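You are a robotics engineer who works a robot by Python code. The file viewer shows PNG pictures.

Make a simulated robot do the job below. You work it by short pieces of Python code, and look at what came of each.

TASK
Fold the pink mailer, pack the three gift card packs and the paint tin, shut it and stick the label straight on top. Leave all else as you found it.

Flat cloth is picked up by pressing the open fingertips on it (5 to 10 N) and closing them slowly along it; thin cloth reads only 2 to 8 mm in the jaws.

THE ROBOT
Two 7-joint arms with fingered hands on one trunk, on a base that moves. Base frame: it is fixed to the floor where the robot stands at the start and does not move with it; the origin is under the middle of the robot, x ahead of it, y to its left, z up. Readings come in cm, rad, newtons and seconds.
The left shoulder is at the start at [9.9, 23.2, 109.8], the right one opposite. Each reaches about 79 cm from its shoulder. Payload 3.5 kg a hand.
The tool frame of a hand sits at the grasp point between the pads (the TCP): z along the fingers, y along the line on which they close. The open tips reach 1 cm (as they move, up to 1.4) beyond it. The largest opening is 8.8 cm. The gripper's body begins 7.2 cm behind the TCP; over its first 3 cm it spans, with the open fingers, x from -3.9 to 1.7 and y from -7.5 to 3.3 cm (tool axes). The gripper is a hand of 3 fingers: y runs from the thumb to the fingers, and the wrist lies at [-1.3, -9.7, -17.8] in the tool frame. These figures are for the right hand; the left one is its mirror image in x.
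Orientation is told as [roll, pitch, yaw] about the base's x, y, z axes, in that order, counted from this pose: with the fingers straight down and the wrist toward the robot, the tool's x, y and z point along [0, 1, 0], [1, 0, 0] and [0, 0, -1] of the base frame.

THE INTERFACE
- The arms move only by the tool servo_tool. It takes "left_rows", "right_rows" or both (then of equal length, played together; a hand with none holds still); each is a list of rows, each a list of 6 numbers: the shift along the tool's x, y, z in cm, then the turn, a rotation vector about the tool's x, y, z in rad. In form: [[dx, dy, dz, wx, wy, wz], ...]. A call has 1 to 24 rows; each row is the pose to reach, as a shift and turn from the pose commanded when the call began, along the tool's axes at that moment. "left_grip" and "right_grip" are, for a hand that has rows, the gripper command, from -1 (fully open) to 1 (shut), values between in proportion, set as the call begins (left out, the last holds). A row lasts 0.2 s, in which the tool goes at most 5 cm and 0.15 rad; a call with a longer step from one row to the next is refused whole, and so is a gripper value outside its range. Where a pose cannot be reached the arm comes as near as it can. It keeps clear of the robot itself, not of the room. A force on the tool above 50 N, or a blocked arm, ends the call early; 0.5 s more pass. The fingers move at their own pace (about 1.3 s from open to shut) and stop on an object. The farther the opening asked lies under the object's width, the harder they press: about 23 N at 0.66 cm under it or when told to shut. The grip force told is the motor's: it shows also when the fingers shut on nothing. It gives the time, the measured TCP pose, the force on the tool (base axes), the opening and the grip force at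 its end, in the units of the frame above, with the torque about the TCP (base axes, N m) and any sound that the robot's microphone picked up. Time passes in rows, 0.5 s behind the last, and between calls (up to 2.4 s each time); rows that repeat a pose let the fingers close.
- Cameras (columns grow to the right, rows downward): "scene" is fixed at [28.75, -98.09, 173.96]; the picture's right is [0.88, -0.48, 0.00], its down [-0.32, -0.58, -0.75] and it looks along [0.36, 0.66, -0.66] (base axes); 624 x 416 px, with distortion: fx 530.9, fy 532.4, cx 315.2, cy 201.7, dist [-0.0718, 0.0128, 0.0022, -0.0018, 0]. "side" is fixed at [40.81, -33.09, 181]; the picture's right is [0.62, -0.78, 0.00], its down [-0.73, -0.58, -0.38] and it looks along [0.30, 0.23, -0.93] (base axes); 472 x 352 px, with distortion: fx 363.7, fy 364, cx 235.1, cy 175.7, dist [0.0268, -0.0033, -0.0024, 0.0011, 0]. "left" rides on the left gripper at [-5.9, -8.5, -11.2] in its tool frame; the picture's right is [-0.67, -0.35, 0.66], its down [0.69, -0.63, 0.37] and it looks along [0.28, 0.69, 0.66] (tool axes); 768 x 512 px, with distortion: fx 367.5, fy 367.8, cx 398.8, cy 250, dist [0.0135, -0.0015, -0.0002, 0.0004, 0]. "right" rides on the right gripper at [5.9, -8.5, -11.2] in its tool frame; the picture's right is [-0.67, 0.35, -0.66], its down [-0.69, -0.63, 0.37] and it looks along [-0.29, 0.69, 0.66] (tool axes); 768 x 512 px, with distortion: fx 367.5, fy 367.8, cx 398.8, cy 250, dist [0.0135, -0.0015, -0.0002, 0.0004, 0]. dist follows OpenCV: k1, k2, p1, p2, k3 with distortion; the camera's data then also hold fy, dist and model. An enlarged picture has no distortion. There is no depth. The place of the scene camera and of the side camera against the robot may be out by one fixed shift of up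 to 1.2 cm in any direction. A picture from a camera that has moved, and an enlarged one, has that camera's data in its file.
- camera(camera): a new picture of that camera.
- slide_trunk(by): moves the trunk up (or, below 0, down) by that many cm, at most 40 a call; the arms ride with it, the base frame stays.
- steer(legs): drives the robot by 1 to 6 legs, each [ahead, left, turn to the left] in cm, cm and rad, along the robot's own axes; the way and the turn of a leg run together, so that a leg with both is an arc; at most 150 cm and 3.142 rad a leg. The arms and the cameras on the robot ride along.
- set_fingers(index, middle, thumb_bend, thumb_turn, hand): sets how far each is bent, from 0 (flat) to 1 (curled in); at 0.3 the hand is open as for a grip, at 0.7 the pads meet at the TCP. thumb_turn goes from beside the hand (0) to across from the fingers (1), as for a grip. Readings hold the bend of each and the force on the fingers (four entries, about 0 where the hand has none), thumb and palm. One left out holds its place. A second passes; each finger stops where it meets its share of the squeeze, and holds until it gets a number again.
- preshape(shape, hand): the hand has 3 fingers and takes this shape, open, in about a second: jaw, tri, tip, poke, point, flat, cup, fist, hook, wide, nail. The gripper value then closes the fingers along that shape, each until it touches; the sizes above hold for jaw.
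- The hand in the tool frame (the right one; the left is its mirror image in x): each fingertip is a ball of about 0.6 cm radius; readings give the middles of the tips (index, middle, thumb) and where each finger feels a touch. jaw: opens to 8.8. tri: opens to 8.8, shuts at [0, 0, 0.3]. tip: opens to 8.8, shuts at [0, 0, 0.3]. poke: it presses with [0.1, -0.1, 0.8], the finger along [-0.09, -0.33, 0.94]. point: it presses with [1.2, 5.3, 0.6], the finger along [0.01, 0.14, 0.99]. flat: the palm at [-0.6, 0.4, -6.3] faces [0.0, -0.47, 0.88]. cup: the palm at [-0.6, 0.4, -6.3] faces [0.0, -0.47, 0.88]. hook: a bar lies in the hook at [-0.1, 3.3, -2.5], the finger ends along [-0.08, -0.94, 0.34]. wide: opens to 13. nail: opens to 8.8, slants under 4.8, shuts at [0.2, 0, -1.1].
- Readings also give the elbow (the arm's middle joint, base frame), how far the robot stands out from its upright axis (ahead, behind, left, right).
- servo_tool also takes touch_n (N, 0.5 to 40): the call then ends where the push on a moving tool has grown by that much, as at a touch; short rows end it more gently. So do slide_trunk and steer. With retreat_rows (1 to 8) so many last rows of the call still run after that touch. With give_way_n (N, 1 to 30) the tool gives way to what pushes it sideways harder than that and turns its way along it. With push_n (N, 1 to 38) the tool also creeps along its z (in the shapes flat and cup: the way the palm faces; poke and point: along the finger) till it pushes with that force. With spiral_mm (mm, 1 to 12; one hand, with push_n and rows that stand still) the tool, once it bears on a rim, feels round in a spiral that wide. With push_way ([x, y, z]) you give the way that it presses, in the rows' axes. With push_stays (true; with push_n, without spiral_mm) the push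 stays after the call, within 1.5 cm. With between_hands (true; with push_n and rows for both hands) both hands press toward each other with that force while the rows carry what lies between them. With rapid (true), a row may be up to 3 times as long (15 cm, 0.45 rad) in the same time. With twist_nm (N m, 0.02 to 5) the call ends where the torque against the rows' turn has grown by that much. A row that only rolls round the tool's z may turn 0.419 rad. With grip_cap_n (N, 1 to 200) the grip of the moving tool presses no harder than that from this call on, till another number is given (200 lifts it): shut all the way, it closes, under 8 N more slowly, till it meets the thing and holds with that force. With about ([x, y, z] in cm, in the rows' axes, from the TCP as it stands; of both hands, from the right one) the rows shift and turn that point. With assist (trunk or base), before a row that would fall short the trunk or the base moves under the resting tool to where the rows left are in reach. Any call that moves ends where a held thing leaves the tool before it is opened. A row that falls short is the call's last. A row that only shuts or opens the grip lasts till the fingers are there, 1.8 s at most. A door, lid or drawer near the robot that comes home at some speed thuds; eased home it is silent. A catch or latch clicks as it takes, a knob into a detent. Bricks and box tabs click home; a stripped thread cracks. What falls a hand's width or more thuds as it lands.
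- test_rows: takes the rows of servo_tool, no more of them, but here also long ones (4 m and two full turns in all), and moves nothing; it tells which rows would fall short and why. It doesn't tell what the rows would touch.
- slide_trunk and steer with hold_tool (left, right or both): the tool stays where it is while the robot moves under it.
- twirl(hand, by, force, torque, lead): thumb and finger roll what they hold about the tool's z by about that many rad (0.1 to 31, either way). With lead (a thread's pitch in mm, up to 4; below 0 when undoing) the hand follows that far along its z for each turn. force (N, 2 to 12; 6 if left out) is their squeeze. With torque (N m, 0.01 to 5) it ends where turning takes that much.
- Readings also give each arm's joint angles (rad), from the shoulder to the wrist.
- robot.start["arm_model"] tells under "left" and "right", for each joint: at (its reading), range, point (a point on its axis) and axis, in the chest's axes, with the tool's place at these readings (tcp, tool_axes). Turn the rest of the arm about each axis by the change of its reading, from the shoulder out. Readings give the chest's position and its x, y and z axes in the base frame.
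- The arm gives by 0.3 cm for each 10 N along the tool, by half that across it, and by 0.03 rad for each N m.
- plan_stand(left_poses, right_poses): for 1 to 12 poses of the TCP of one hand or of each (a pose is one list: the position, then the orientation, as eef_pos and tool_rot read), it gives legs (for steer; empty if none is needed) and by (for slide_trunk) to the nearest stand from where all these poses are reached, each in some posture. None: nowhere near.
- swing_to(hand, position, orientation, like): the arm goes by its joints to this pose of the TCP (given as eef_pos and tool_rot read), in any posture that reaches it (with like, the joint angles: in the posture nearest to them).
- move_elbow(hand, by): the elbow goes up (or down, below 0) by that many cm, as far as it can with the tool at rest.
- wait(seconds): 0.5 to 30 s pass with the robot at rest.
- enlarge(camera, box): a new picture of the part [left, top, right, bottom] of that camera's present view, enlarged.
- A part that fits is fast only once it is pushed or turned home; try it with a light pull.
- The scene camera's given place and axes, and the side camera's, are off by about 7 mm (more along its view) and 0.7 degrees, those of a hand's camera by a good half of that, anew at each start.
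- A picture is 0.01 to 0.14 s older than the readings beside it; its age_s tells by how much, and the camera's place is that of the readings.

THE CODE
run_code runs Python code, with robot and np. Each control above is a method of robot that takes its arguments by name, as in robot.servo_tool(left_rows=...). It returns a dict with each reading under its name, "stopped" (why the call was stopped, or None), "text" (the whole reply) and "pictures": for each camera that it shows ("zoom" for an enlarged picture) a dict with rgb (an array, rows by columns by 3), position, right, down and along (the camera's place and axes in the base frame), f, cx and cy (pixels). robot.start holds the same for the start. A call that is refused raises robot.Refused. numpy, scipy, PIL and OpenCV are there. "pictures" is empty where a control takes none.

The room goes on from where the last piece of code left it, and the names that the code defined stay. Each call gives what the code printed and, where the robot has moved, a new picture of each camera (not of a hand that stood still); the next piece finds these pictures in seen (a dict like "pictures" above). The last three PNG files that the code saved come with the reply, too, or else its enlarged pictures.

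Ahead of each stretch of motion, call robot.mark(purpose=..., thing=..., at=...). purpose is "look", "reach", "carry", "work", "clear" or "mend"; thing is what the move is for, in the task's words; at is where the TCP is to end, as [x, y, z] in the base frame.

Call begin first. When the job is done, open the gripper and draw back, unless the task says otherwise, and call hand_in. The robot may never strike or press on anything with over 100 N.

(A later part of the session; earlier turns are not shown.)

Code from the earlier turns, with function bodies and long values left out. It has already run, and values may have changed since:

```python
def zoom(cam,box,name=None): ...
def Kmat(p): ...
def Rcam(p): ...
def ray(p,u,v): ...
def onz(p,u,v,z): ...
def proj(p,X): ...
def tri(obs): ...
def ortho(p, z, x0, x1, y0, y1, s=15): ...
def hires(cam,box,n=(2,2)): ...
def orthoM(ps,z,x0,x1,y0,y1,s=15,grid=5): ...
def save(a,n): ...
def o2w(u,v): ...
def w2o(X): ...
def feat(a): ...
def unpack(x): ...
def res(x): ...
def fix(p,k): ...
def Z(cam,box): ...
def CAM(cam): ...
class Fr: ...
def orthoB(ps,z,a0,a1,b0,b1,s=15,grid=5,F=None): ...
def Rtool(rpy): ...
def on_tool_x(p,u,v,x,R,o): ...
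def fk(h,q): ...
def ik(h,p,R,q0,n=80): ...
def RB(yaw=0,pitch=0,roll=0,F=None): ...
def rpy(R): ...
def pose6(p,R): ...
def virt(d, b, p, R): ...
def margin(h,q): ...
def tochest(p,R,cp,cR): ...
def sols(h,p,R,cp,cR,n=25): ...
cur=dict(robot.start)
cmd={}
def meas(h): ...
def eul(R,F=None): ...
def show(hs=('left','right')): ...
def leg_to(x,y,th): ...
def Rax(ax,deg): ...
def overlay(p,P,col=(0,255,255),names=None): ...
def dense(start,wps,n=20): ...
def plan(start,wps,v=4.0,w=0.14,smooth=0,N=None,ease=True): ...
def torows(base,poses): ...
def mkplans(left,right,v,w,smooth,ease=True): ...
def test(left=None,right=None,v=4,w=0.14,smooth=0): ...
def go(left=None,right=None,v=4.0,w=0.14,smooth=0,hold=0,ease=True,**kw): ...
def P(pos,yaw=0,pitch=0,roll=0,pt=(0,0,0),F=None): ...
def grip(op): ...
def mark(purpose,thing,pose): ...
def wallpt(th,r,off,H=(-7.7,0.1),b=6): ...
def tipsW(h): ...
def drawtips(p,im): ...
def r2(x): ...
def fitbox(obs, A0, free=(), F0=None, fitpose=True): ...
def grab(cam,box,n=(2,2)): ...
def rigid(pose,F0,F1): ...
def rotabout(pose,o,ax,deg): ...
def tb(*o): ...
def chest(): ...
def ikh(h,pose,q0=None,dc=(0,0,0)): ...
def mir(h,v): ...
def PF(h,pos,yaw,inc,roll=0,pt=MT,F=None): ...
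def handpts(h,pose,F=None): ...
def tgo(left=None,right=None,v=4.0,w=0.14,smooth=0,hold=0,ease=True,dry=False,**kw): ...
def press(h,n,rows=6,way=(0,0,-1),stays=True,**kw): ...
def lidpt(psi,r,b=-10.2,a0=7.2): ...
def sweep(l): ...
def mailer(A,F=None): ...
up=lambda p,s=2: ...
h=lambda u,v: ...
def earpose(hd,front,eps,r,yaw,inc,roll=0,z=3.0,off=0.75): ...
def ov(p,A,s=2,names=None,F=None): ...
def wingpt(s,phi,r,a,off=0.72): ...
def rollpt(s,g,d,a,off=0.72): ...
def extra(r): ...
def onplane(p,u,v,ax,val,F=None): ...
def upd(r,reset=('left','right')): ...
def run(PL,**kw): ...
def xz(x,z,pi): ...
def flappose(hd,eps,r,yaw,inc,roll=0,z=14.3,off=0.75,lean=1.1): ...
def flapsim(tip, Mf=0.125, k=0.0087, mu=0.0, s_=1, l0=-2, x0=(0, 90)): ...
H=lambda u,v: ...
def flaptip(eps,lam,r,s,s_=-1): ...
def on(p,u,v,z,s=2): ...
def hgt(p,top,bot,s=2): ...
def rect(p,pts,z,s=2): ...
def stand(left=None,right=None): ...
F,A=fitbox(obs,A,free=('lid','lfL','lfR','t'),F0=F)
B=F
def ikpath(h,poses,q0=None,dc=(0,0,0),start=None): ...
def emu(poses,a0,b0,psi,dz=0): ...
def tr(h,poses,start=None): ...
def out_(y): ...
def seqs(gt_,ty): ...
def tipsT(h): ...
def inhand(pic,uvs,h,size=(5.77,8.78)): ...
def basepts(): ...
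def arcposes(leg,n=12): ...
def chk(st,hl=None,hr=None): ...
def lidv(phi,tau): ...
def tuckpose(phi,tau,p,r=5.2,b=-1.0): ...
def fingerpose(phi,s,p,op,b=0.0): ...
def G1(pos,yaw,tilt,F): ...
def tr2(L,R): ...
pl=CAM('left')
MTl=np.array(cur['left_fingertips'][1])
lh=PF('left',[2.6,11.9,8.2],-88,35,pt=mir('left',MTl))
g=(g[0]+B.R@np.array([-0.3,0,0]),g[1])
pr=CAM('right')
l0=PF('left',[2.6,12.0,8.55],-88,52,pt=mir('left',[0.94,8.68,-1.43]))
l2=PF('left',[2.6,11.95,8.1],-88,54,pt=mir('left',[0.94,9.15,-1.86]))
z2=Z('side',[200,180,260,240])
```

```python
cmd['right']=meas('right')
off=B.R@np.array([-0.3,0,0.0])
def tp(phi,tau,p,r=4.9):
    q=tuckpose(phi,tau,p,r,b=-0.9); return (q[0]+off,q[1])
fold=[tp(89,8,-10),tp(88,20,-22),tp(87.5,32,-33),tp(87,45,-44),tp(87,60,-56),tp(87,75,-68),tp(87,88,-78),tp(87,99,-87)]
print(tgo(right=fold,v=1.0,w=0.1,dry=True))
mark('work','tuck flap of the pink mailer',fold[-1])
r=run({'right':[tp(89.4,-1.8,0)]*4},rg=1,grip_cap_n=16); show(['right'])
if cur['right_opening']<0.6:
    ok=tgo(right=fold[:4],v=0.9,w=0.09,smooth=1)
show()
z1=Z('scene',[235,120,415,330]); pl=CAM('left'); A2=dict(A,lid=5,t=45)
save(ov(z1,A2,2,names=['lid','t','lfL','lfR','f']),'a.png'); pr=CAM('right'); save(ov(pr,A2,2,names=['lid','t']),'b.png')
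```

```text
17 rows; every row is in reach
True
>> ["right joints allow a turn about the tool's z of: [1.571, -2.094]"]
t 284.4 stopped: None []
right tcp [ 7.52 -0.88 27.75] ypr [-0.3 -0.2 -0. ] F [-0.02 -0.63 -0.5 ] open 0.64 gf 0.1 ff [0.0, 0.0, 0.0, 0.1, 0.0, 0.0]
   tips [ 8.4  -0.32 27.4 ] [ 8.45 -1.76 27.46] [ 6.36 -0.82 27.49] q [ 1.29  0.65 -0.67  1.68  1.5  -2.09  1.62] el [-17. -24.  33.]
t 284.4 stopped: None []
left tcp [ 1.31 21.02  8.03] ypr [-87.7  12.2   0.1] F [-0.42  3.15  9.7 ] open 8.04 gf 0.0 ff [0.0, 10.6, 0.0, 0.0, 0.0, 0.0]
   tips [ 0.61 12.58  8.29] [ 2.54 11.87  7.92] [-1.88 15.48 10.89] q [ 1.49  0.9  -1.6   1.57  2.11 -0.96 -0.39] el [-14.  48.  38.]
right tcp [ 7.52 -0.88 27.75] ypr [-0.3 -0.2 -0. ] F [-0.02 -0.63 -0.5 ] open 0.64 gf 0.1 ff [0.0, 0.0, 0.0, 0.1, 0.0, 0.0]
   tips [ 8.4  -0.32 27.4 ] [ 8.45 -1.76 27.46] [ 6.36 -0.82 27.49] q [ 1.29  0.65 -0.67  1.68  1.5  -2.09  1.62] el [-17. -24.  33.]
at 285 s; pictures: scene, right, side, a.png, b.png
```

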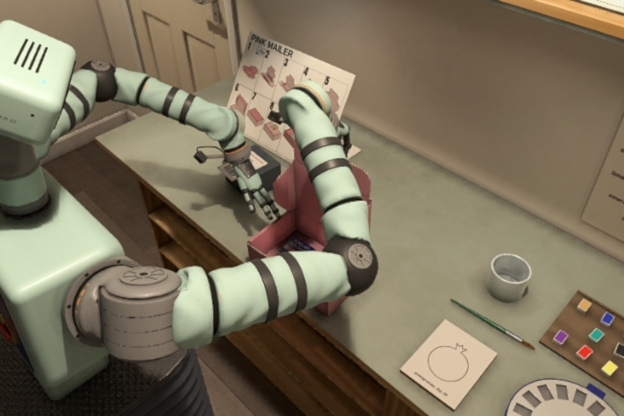

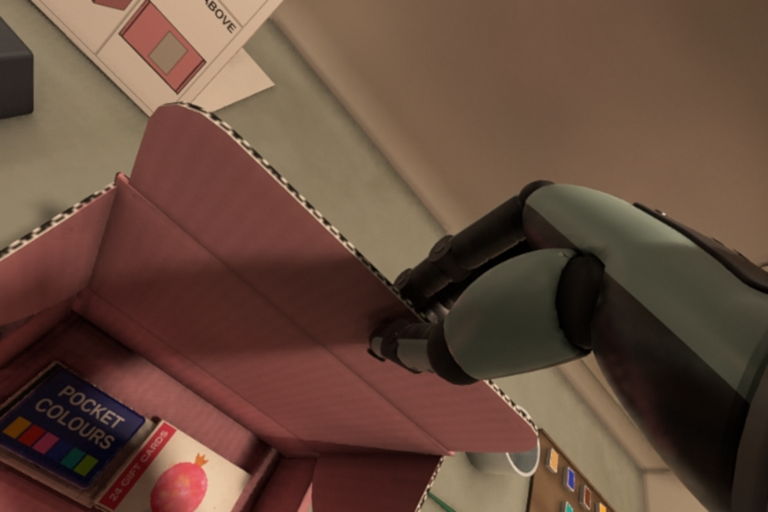

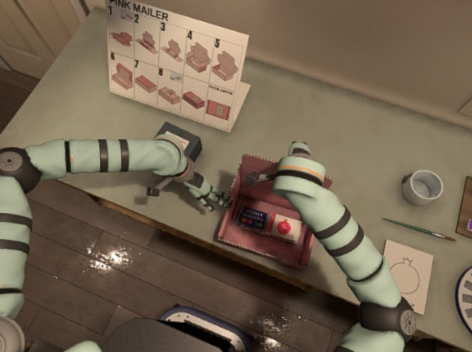

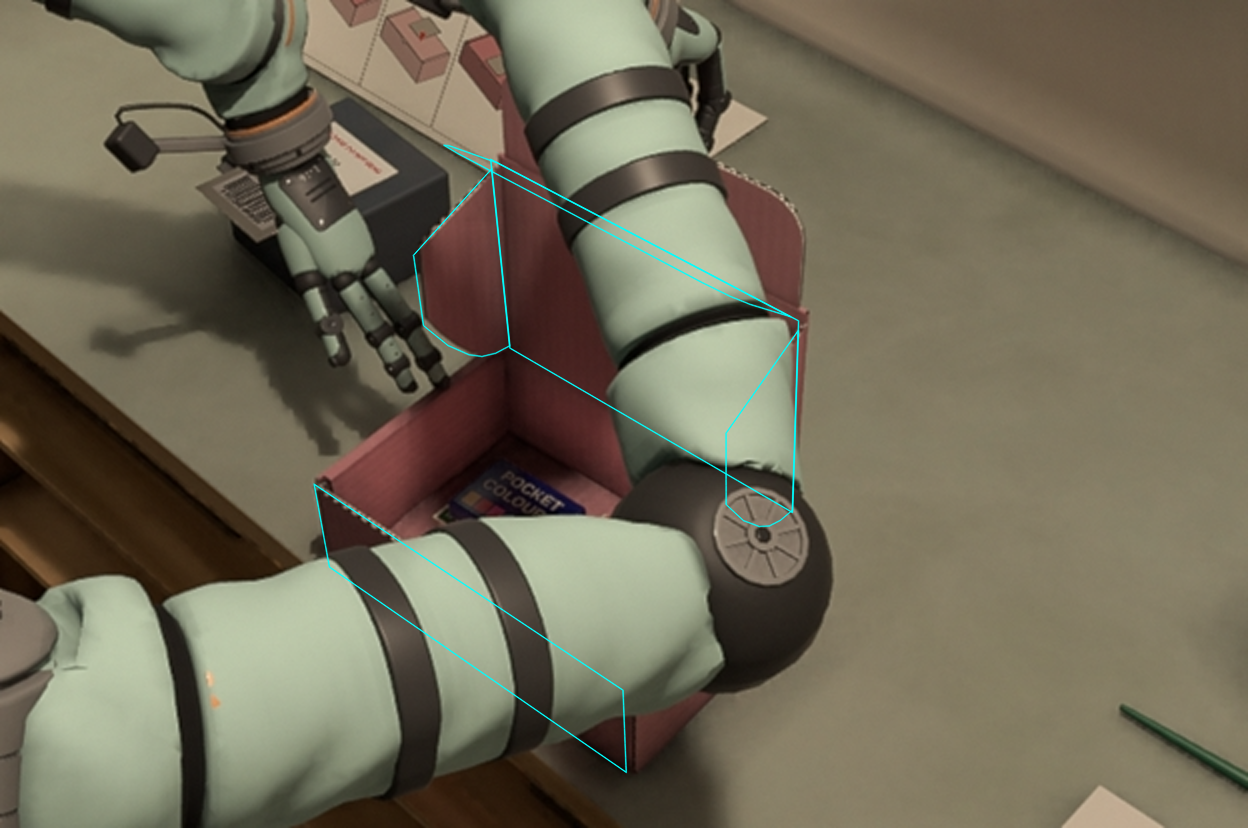

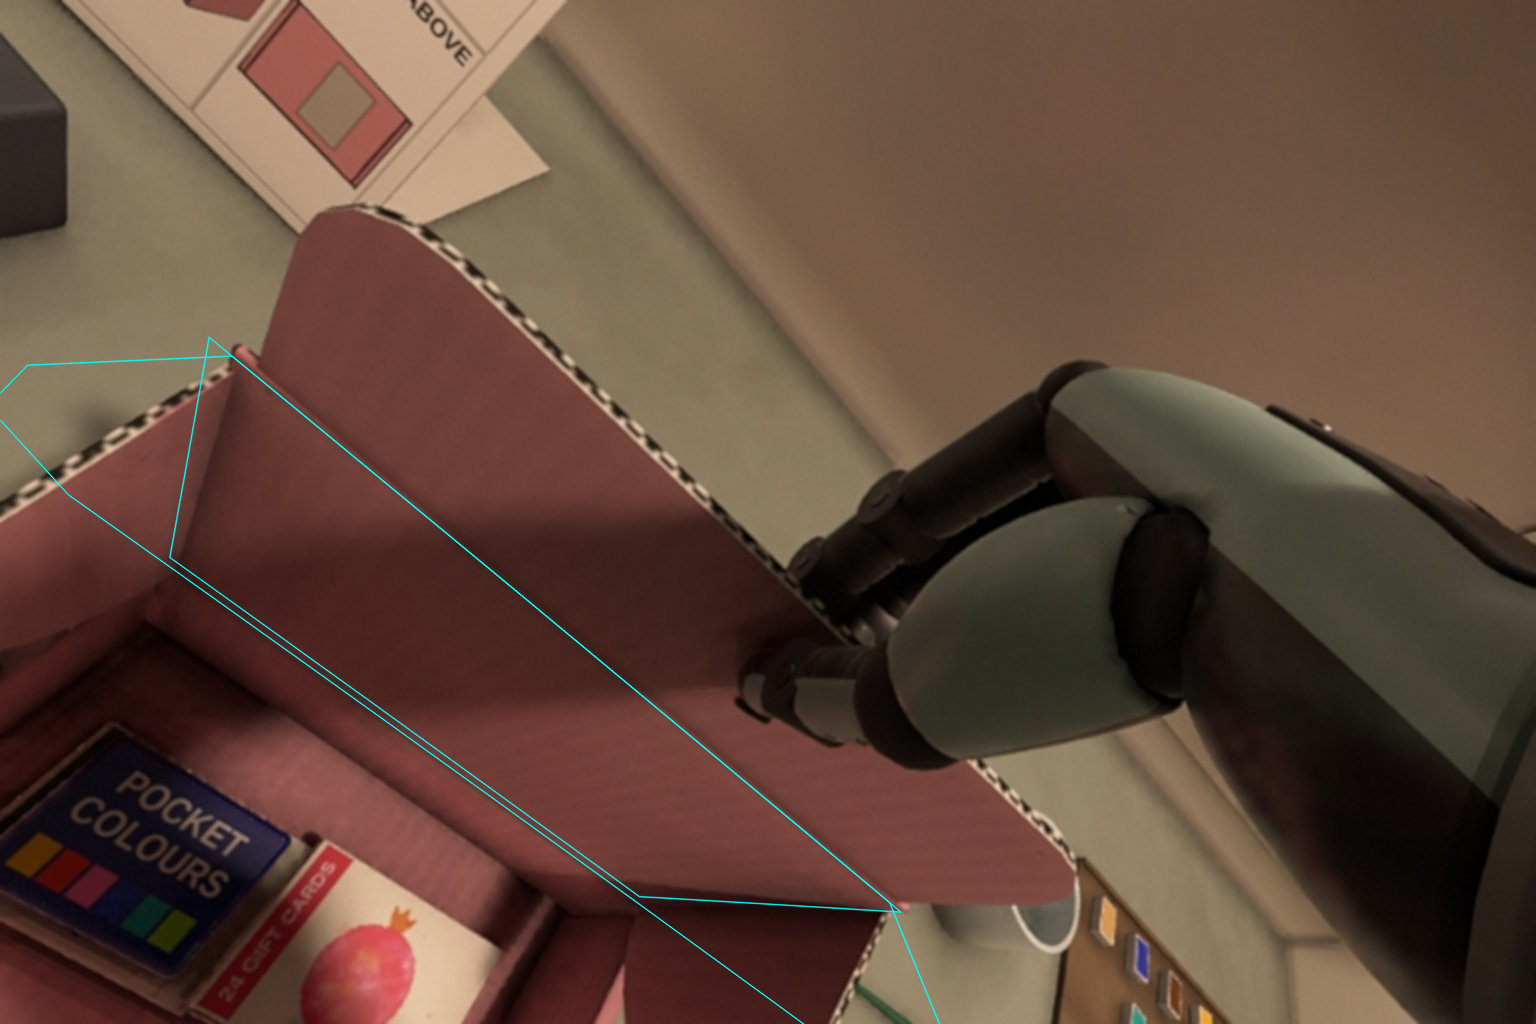

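```python
print(tb((pr,243/2,351/2),(z1,499/2,155/2)), tb((pr,905/2,907/2),(z1,807/2,310/2)))
Pn=mailer(A); print(B.l(Pn['lid']).round(2))
for n,(u,v) in dict(tin=(113,728),pomL=(327,843),pomFL=(193,1008)).items(): print(n,B.l(onz(pr,u/2,v/2,80+(2.72 if n=='tin' else 2.27))).round(2))
z2=Z('side',[230,195,310,250]); save(up(z2,2),'a.png')
```

```text
(array([ 7.1 , 10.03, 23.05]), [0.04, 0.04]) (array([  7.52, -10.92,  22.66]), [0.26, 0.26])
[[  7.95 -10.8    7.4 ]
 [  7.95  10.8    7.4 ]
 [  7.81  10.8   22.44]
 [  7.81 -10.8   22.44]]
tin [3.9  8.21 2.72]
pomL [ 4.49 -0.09  2.27]
pomFL [-1.23 -0.19  2.27]
at 285 s; pictures: a.png
```

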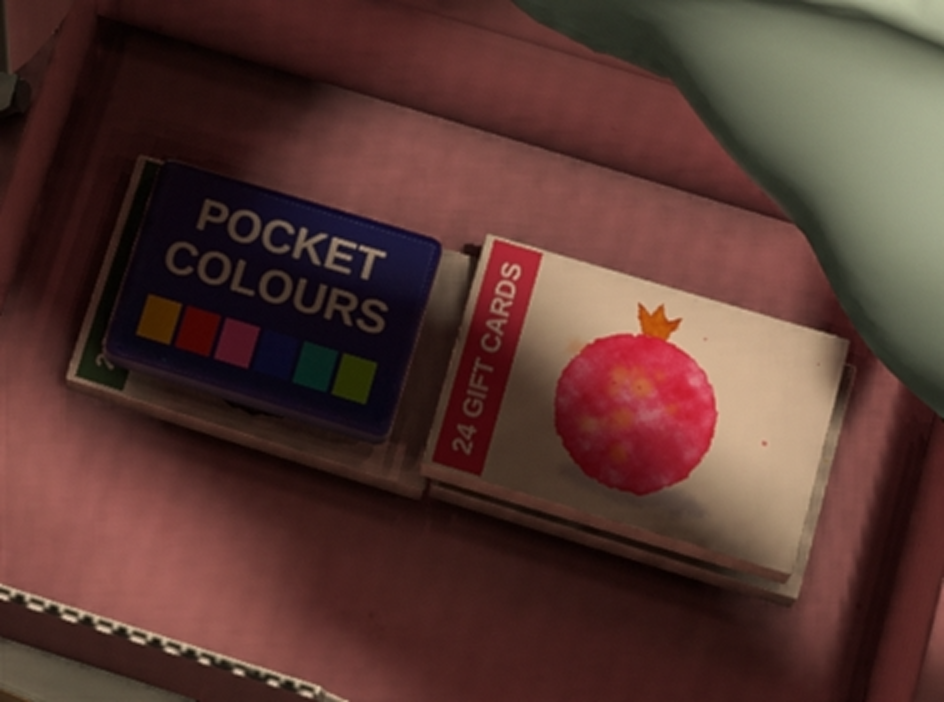

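```python
ok=tgo(right=fold[:4],v=0.9,w=0.09,smooth=1)
show()
z1=Z('scene',[235,120,415,330]); pl=CAM('left'); A2=dict(A,lid=5,t=45)
save(ov(z1,A2,2,names=['lid','t','lfL','lfR','f']),'a.png'); pr=CAM('right'); save(ov(pr,A2,2,names=['lid','t']),'b.png')
```

```text
>> ["right joints allow a turn about the tool's z of: [1.396, -1.571]"]
t 287.0 stopped: None []
left tcp [ 1.29 21.04  8.23] ypr [-87.4  12.3   0.2] F [-0.73  0.91  9.7 ] open 8.04 gf 0.0 ff [0.0, 9.1, 0.0, 0.1, 0.0, 0.0]
   tips [ 0.62 12.6   8.47] [ 2.65 12.08  7.86] [-1.89 15.48 11.07] q [ 1.49  0.89 -1.6   1.56  2.11 -0.96 -0.39] el [-14.  48.  39.]
right tcp [ 2.55 -0.9  26.62] ypr [ -0.3 -44.5   0.1] F [-2.97  1.75 13.4 ] open 0.02 gf 16.2 ff [14.3, 7.3, 0.0, 0.1, 18.3, 0.1]
   tips [ 3.16 -0.71 26.66] [ 3.31 -1.94 26.83] [ 2.44 -1.03 26.23] q [ 0.92  0.76 -0.85  2.27  0.39 -1.77  1.78] el [-24. -29.  24.]
at 287 s; pictures: scene, right, side, a.png, b.png
```

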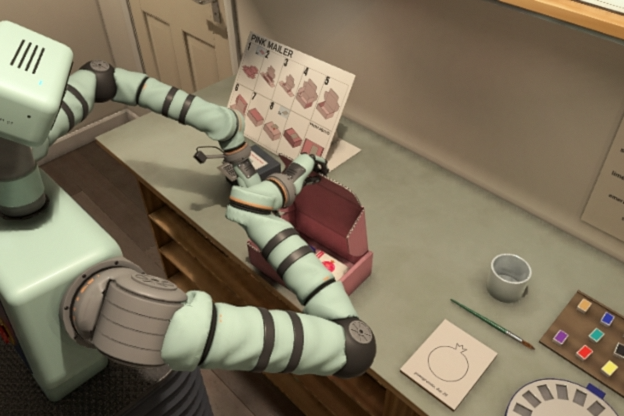

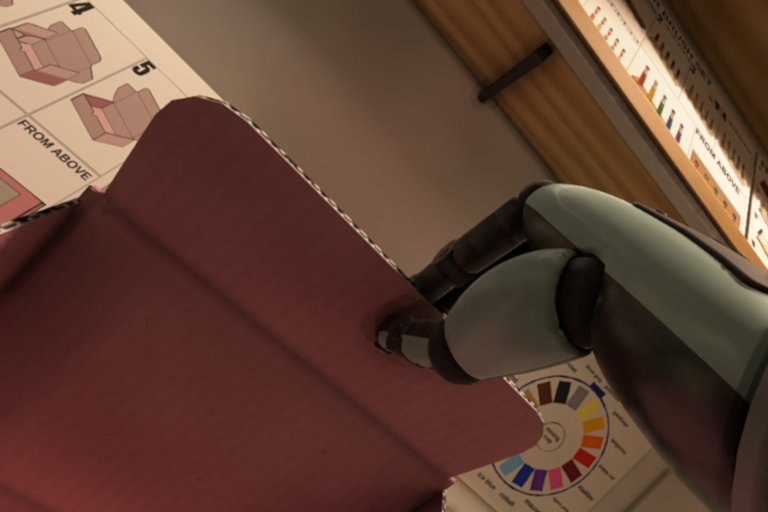

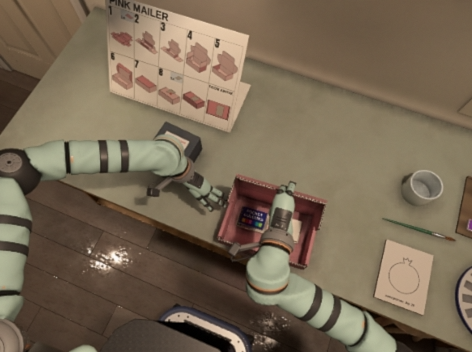

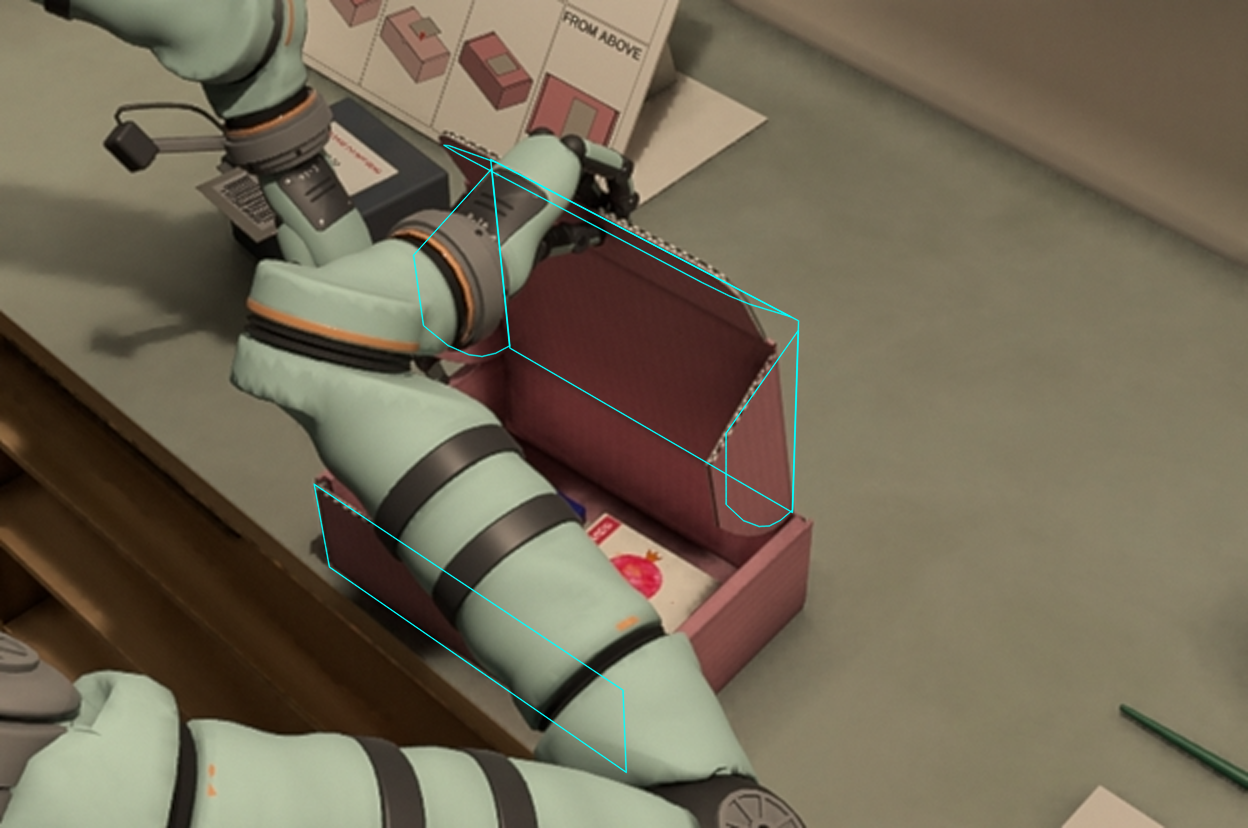

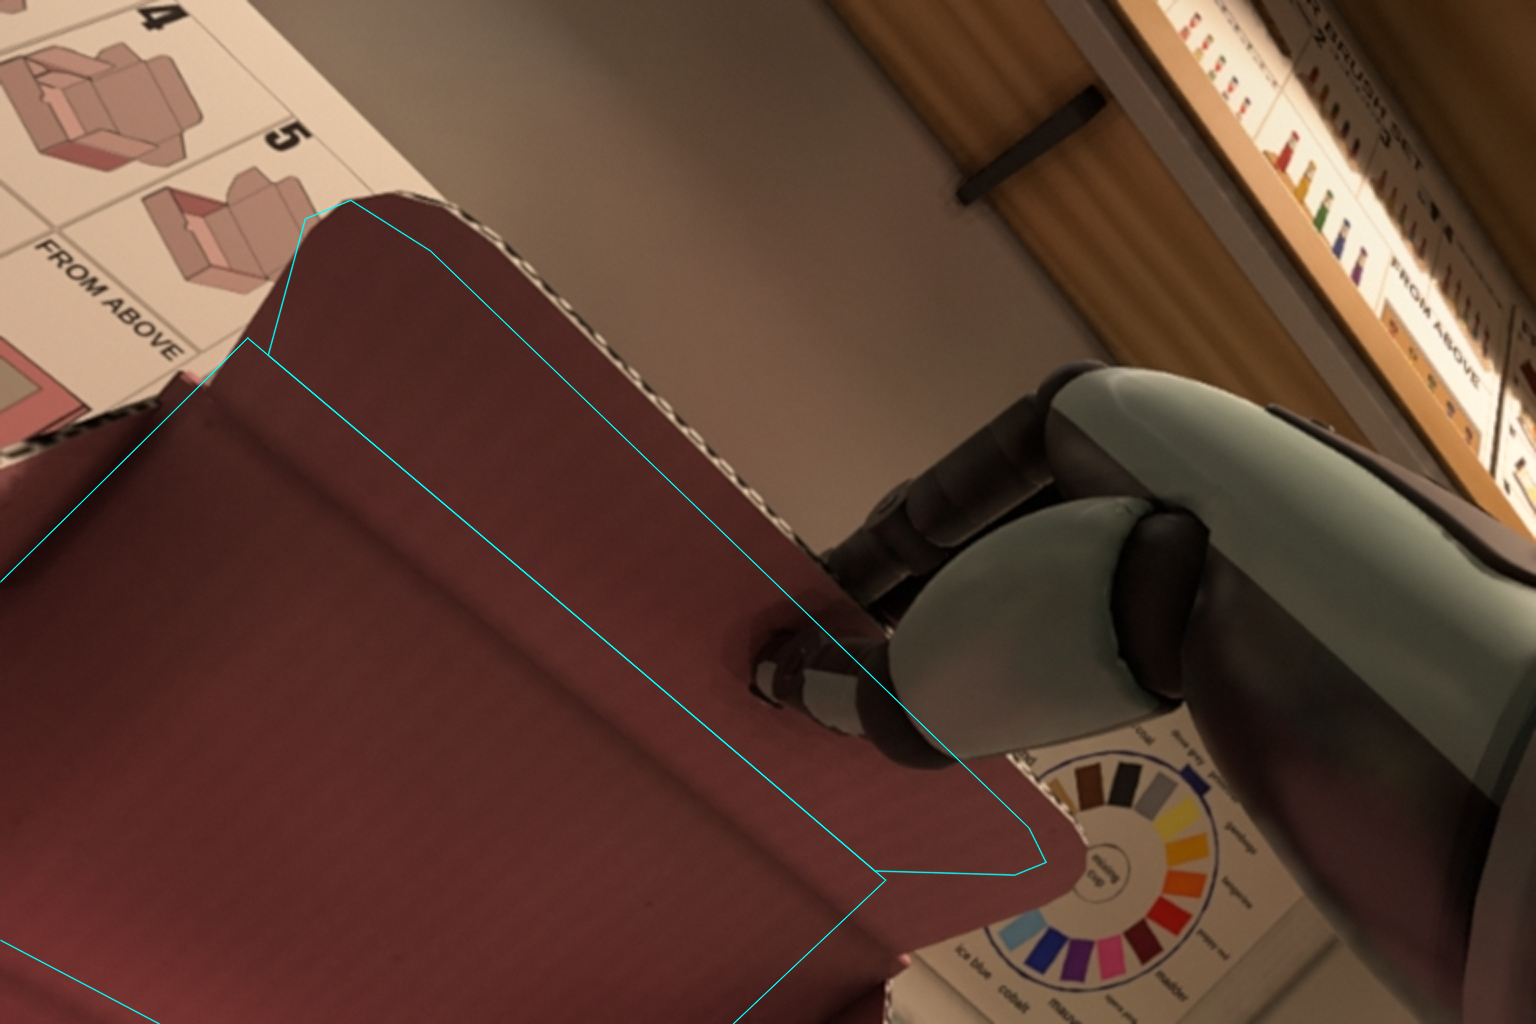

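```python
obs=[(pr,H(182,375),'lid',2),(pr,H(907,962),'lid',3),(pr,H(600,335),'t',(4,5)),(pr,H(780,515),'t',(4,5)),(pr,H(1040,785),'t',(4,5)),(z1,H(774,345),'lid',3),(z1,H(710,461),'lfR',6),(z1,H(680,253),'t',(4,5)),(z1,H(315,483),'f',2)]
F,A2=fitbox(obs,A2,free=('lid','t'),fitpose=False)
print(cur['right_touch'],cur['right_fingertips'],cur['right_torque'] if 'right_torque' in cur else None)
save(ov(pr,A2,2,names=['lid','t']),'b.png')
```

```text
pose in T [9.31 0.98] 4.4 {'lid': 13.3, 't': 17.6} rms 0.199
[[0.19, 0.17, 0.3], [-0.95, 0.22, 0.36], [-0.1, -0.13, 0.23]] [[0.2, 0.47, 0.4], [-1.03, 0.7, 0.39], [-0.13, -0.35, 0.2]] None
at 287 s; pictures: b.png
```

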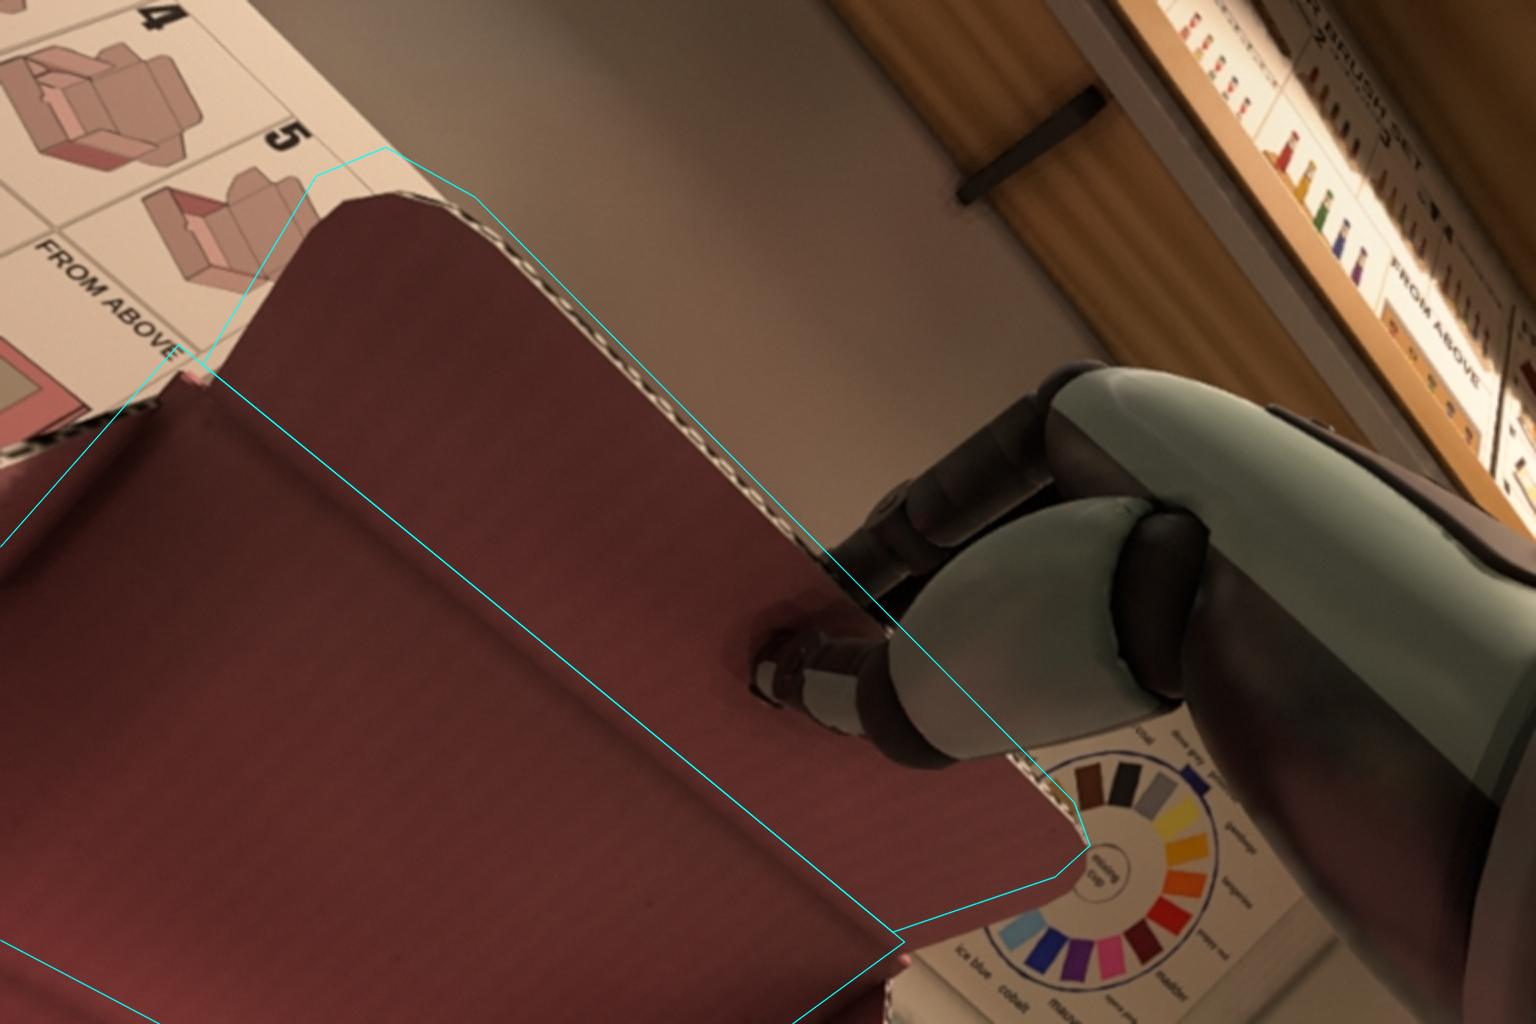

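```python
cmd['right']=fold[3] if np.linalg.norm(cmd['right'][0]-fold[3][0])<0.01 else cmd['right']
print(B.l(cmd['right'][0]))
ok=tgo(right=[tp(87,60,-53,5.1),tp(87,75,-66,5.1)],v=0.7,w=0.08,smooth=1)
show()
z1=Z('scene',[235,120,415,330]); A2=dict(A,lid=6,t=72)
save(ov(z1,A2,2,names=['lid','t','lfL','lfR','f']),'a.png'); pr=CAM('right'); save(ov(pr,A2,2,names=['lid','t']),'b.png')
```

```text
[ 3.02 -0.9  25.87]
>> ["right joints allow a turn about the tool's z of: [1.396, -2.618]"]
t 288.7 stopped: None []
left tcp [ 1.33 21.    8.09] ypr [-87.4  12.2   0.2] F [ 0.95  1.67 11.  ] open 8.04 gf 0.0 ff [0.0, 9.7, 0.1, 0.0, 0.0, 0.1]
   tips [ 0.68 12.55  8.35] [ 2.61 11.93  7.85] [-1.84 15.44 10.94] q [ 1.49  0.89 -1.6   1.56  2.11 -0.96 -0.39] el [-14.  48.  39.]
right tcp [ 1.23 -0.88 24.04] ypr [  0.2 -66.5  -0.2] F [-1.81  0.57  7.8 ] open 0.02 gf 16.1 ff [13.3, 7.7, 0.0, 0.0, 14.6, 0.0]
   tips [ 1.82 -0.59 24.49] [ 1.81 -1.87 24.5 ] [ 1.24 -0.88 23.6 ] q [ 0.79  0.78 -1.1   2.2  -0.36 -1.62  2.02] el [-27. -30.  21.]
at 289 s; pictures: scene, right, side, a.png, b.png
```

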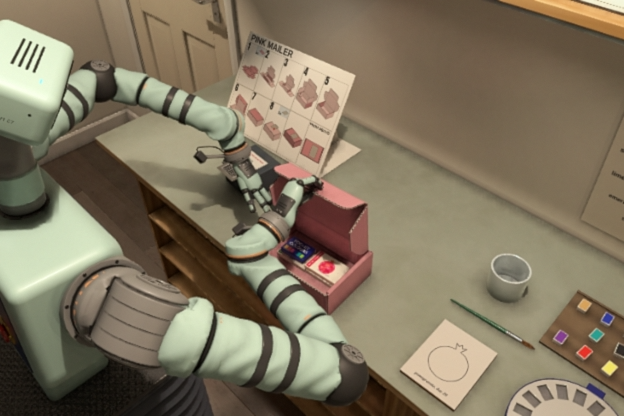

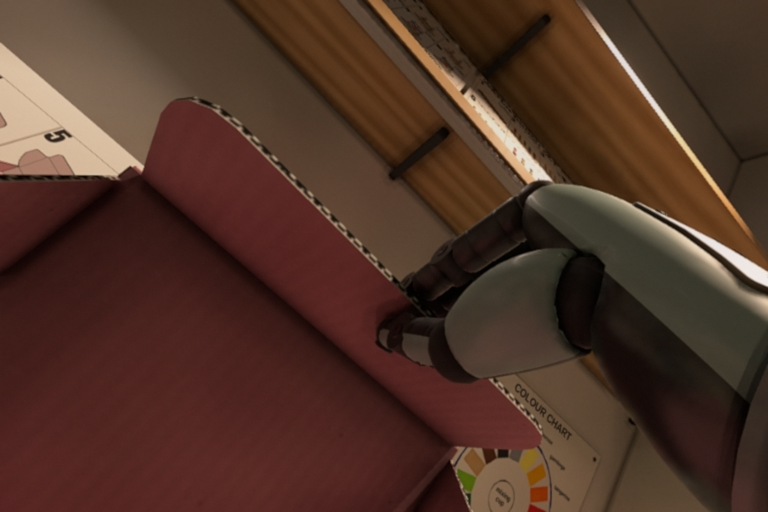

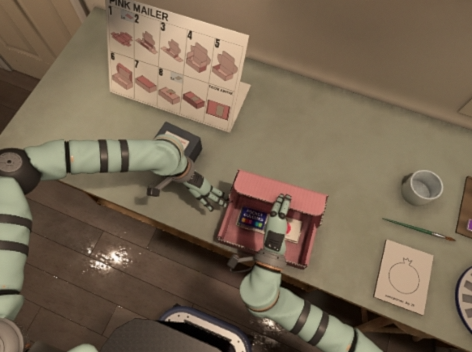

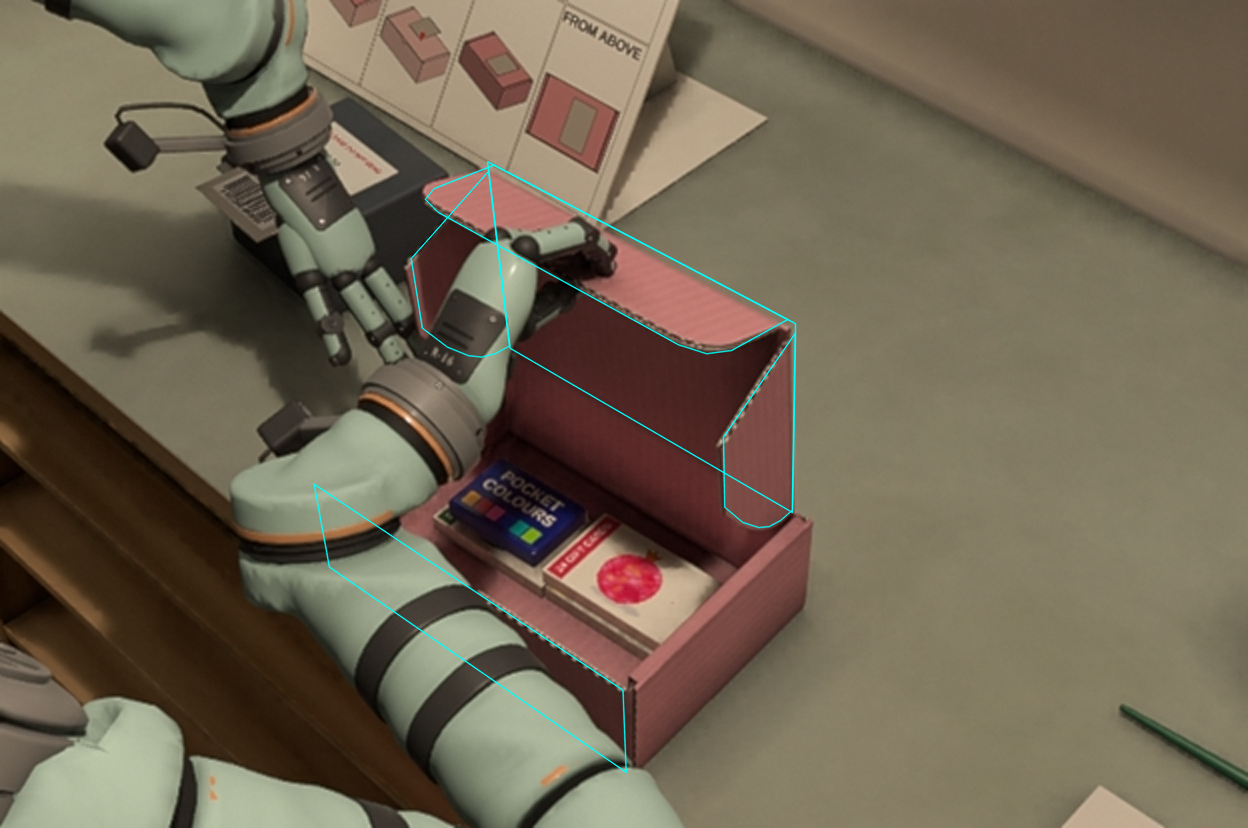

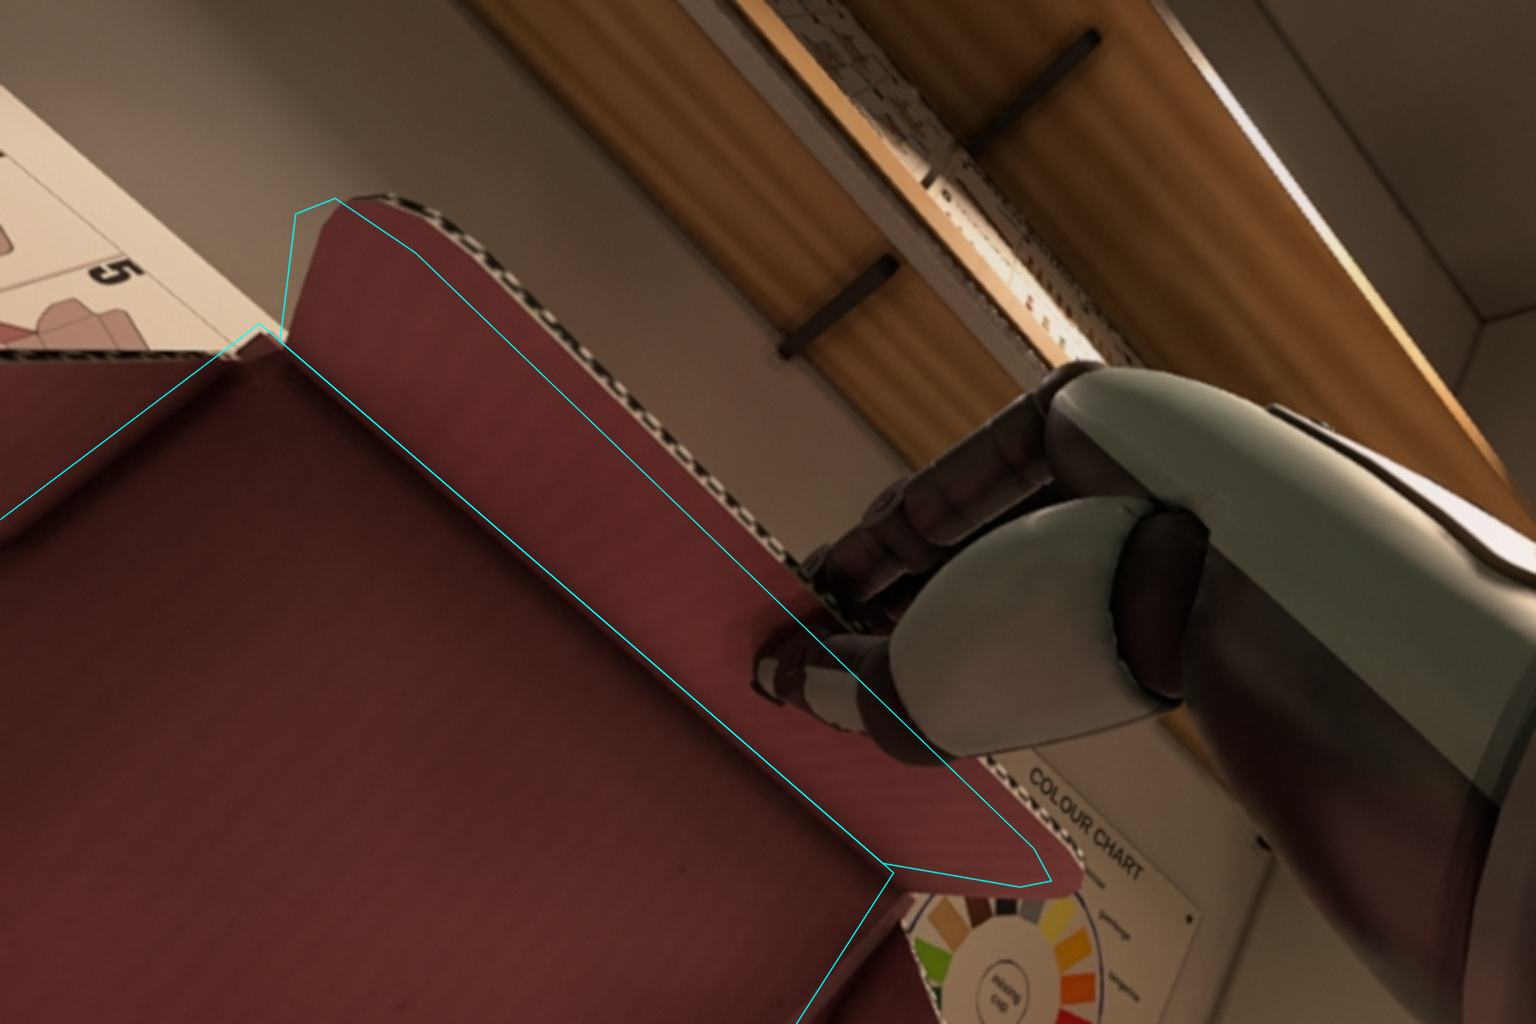

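```python
ok=tgo(right=[tp(87,90,-78,5.1),tp(87,104,-89,5.1)],v=0.7,w=0.08,smooth=1)
show()
z1=Z('scene',[235,120,415,330]); A2=dict(A,lid=6,t=99)
save(ov(z1,A2,2,names=['lid','t','lfL','lfR','f']),'a.png'); pr=CAM('right'); save(ov(pr,A2,2,names=['lid','t']),'b.png')
```

```text
>> ["right joints allow a turn about the tool's z of: [1.396, -3.491]"]
t 290.6 stopped: None []
left tcp [ 1.3  20.96  8.13] ypr [-87.4  12.1   0.2] F [ 0.15  0.69 10.3 ] open 8.04 gf 0.0 ff [0.0, 9.9, 0.1, 0.0, 0.0, 0.0]
   tips [ 0.64 12.52  8.39] [ 2.57 11.95  7.78] [-1.87 15.41 10.98] q [ 1.49  0.89 -1.6   1.56  2.11 -0.96 -0.39] el [-14.  48.  38.]
right tcp [ 1.4  -0.74 21.25] ypr [ 14.3 -89.4 -14.7] F [-1.4   1.38  5.4 ] open 0.02 gf 16.3 ff [14.2, 7.8, 0.1, 0.0, 15.9, 0.1]
   tips [ 1.83 -0.56 21.85] [ 1.85 -1.78 21.9 ] [ 1.61 -0.94 20.84] q [ 0.73  0.69 -1.24  1.85 -0.95 -1.68  2.42] el [-28. -28.  19.]
at 291 s; pictures: scene, right, side, a.png, b.png
```

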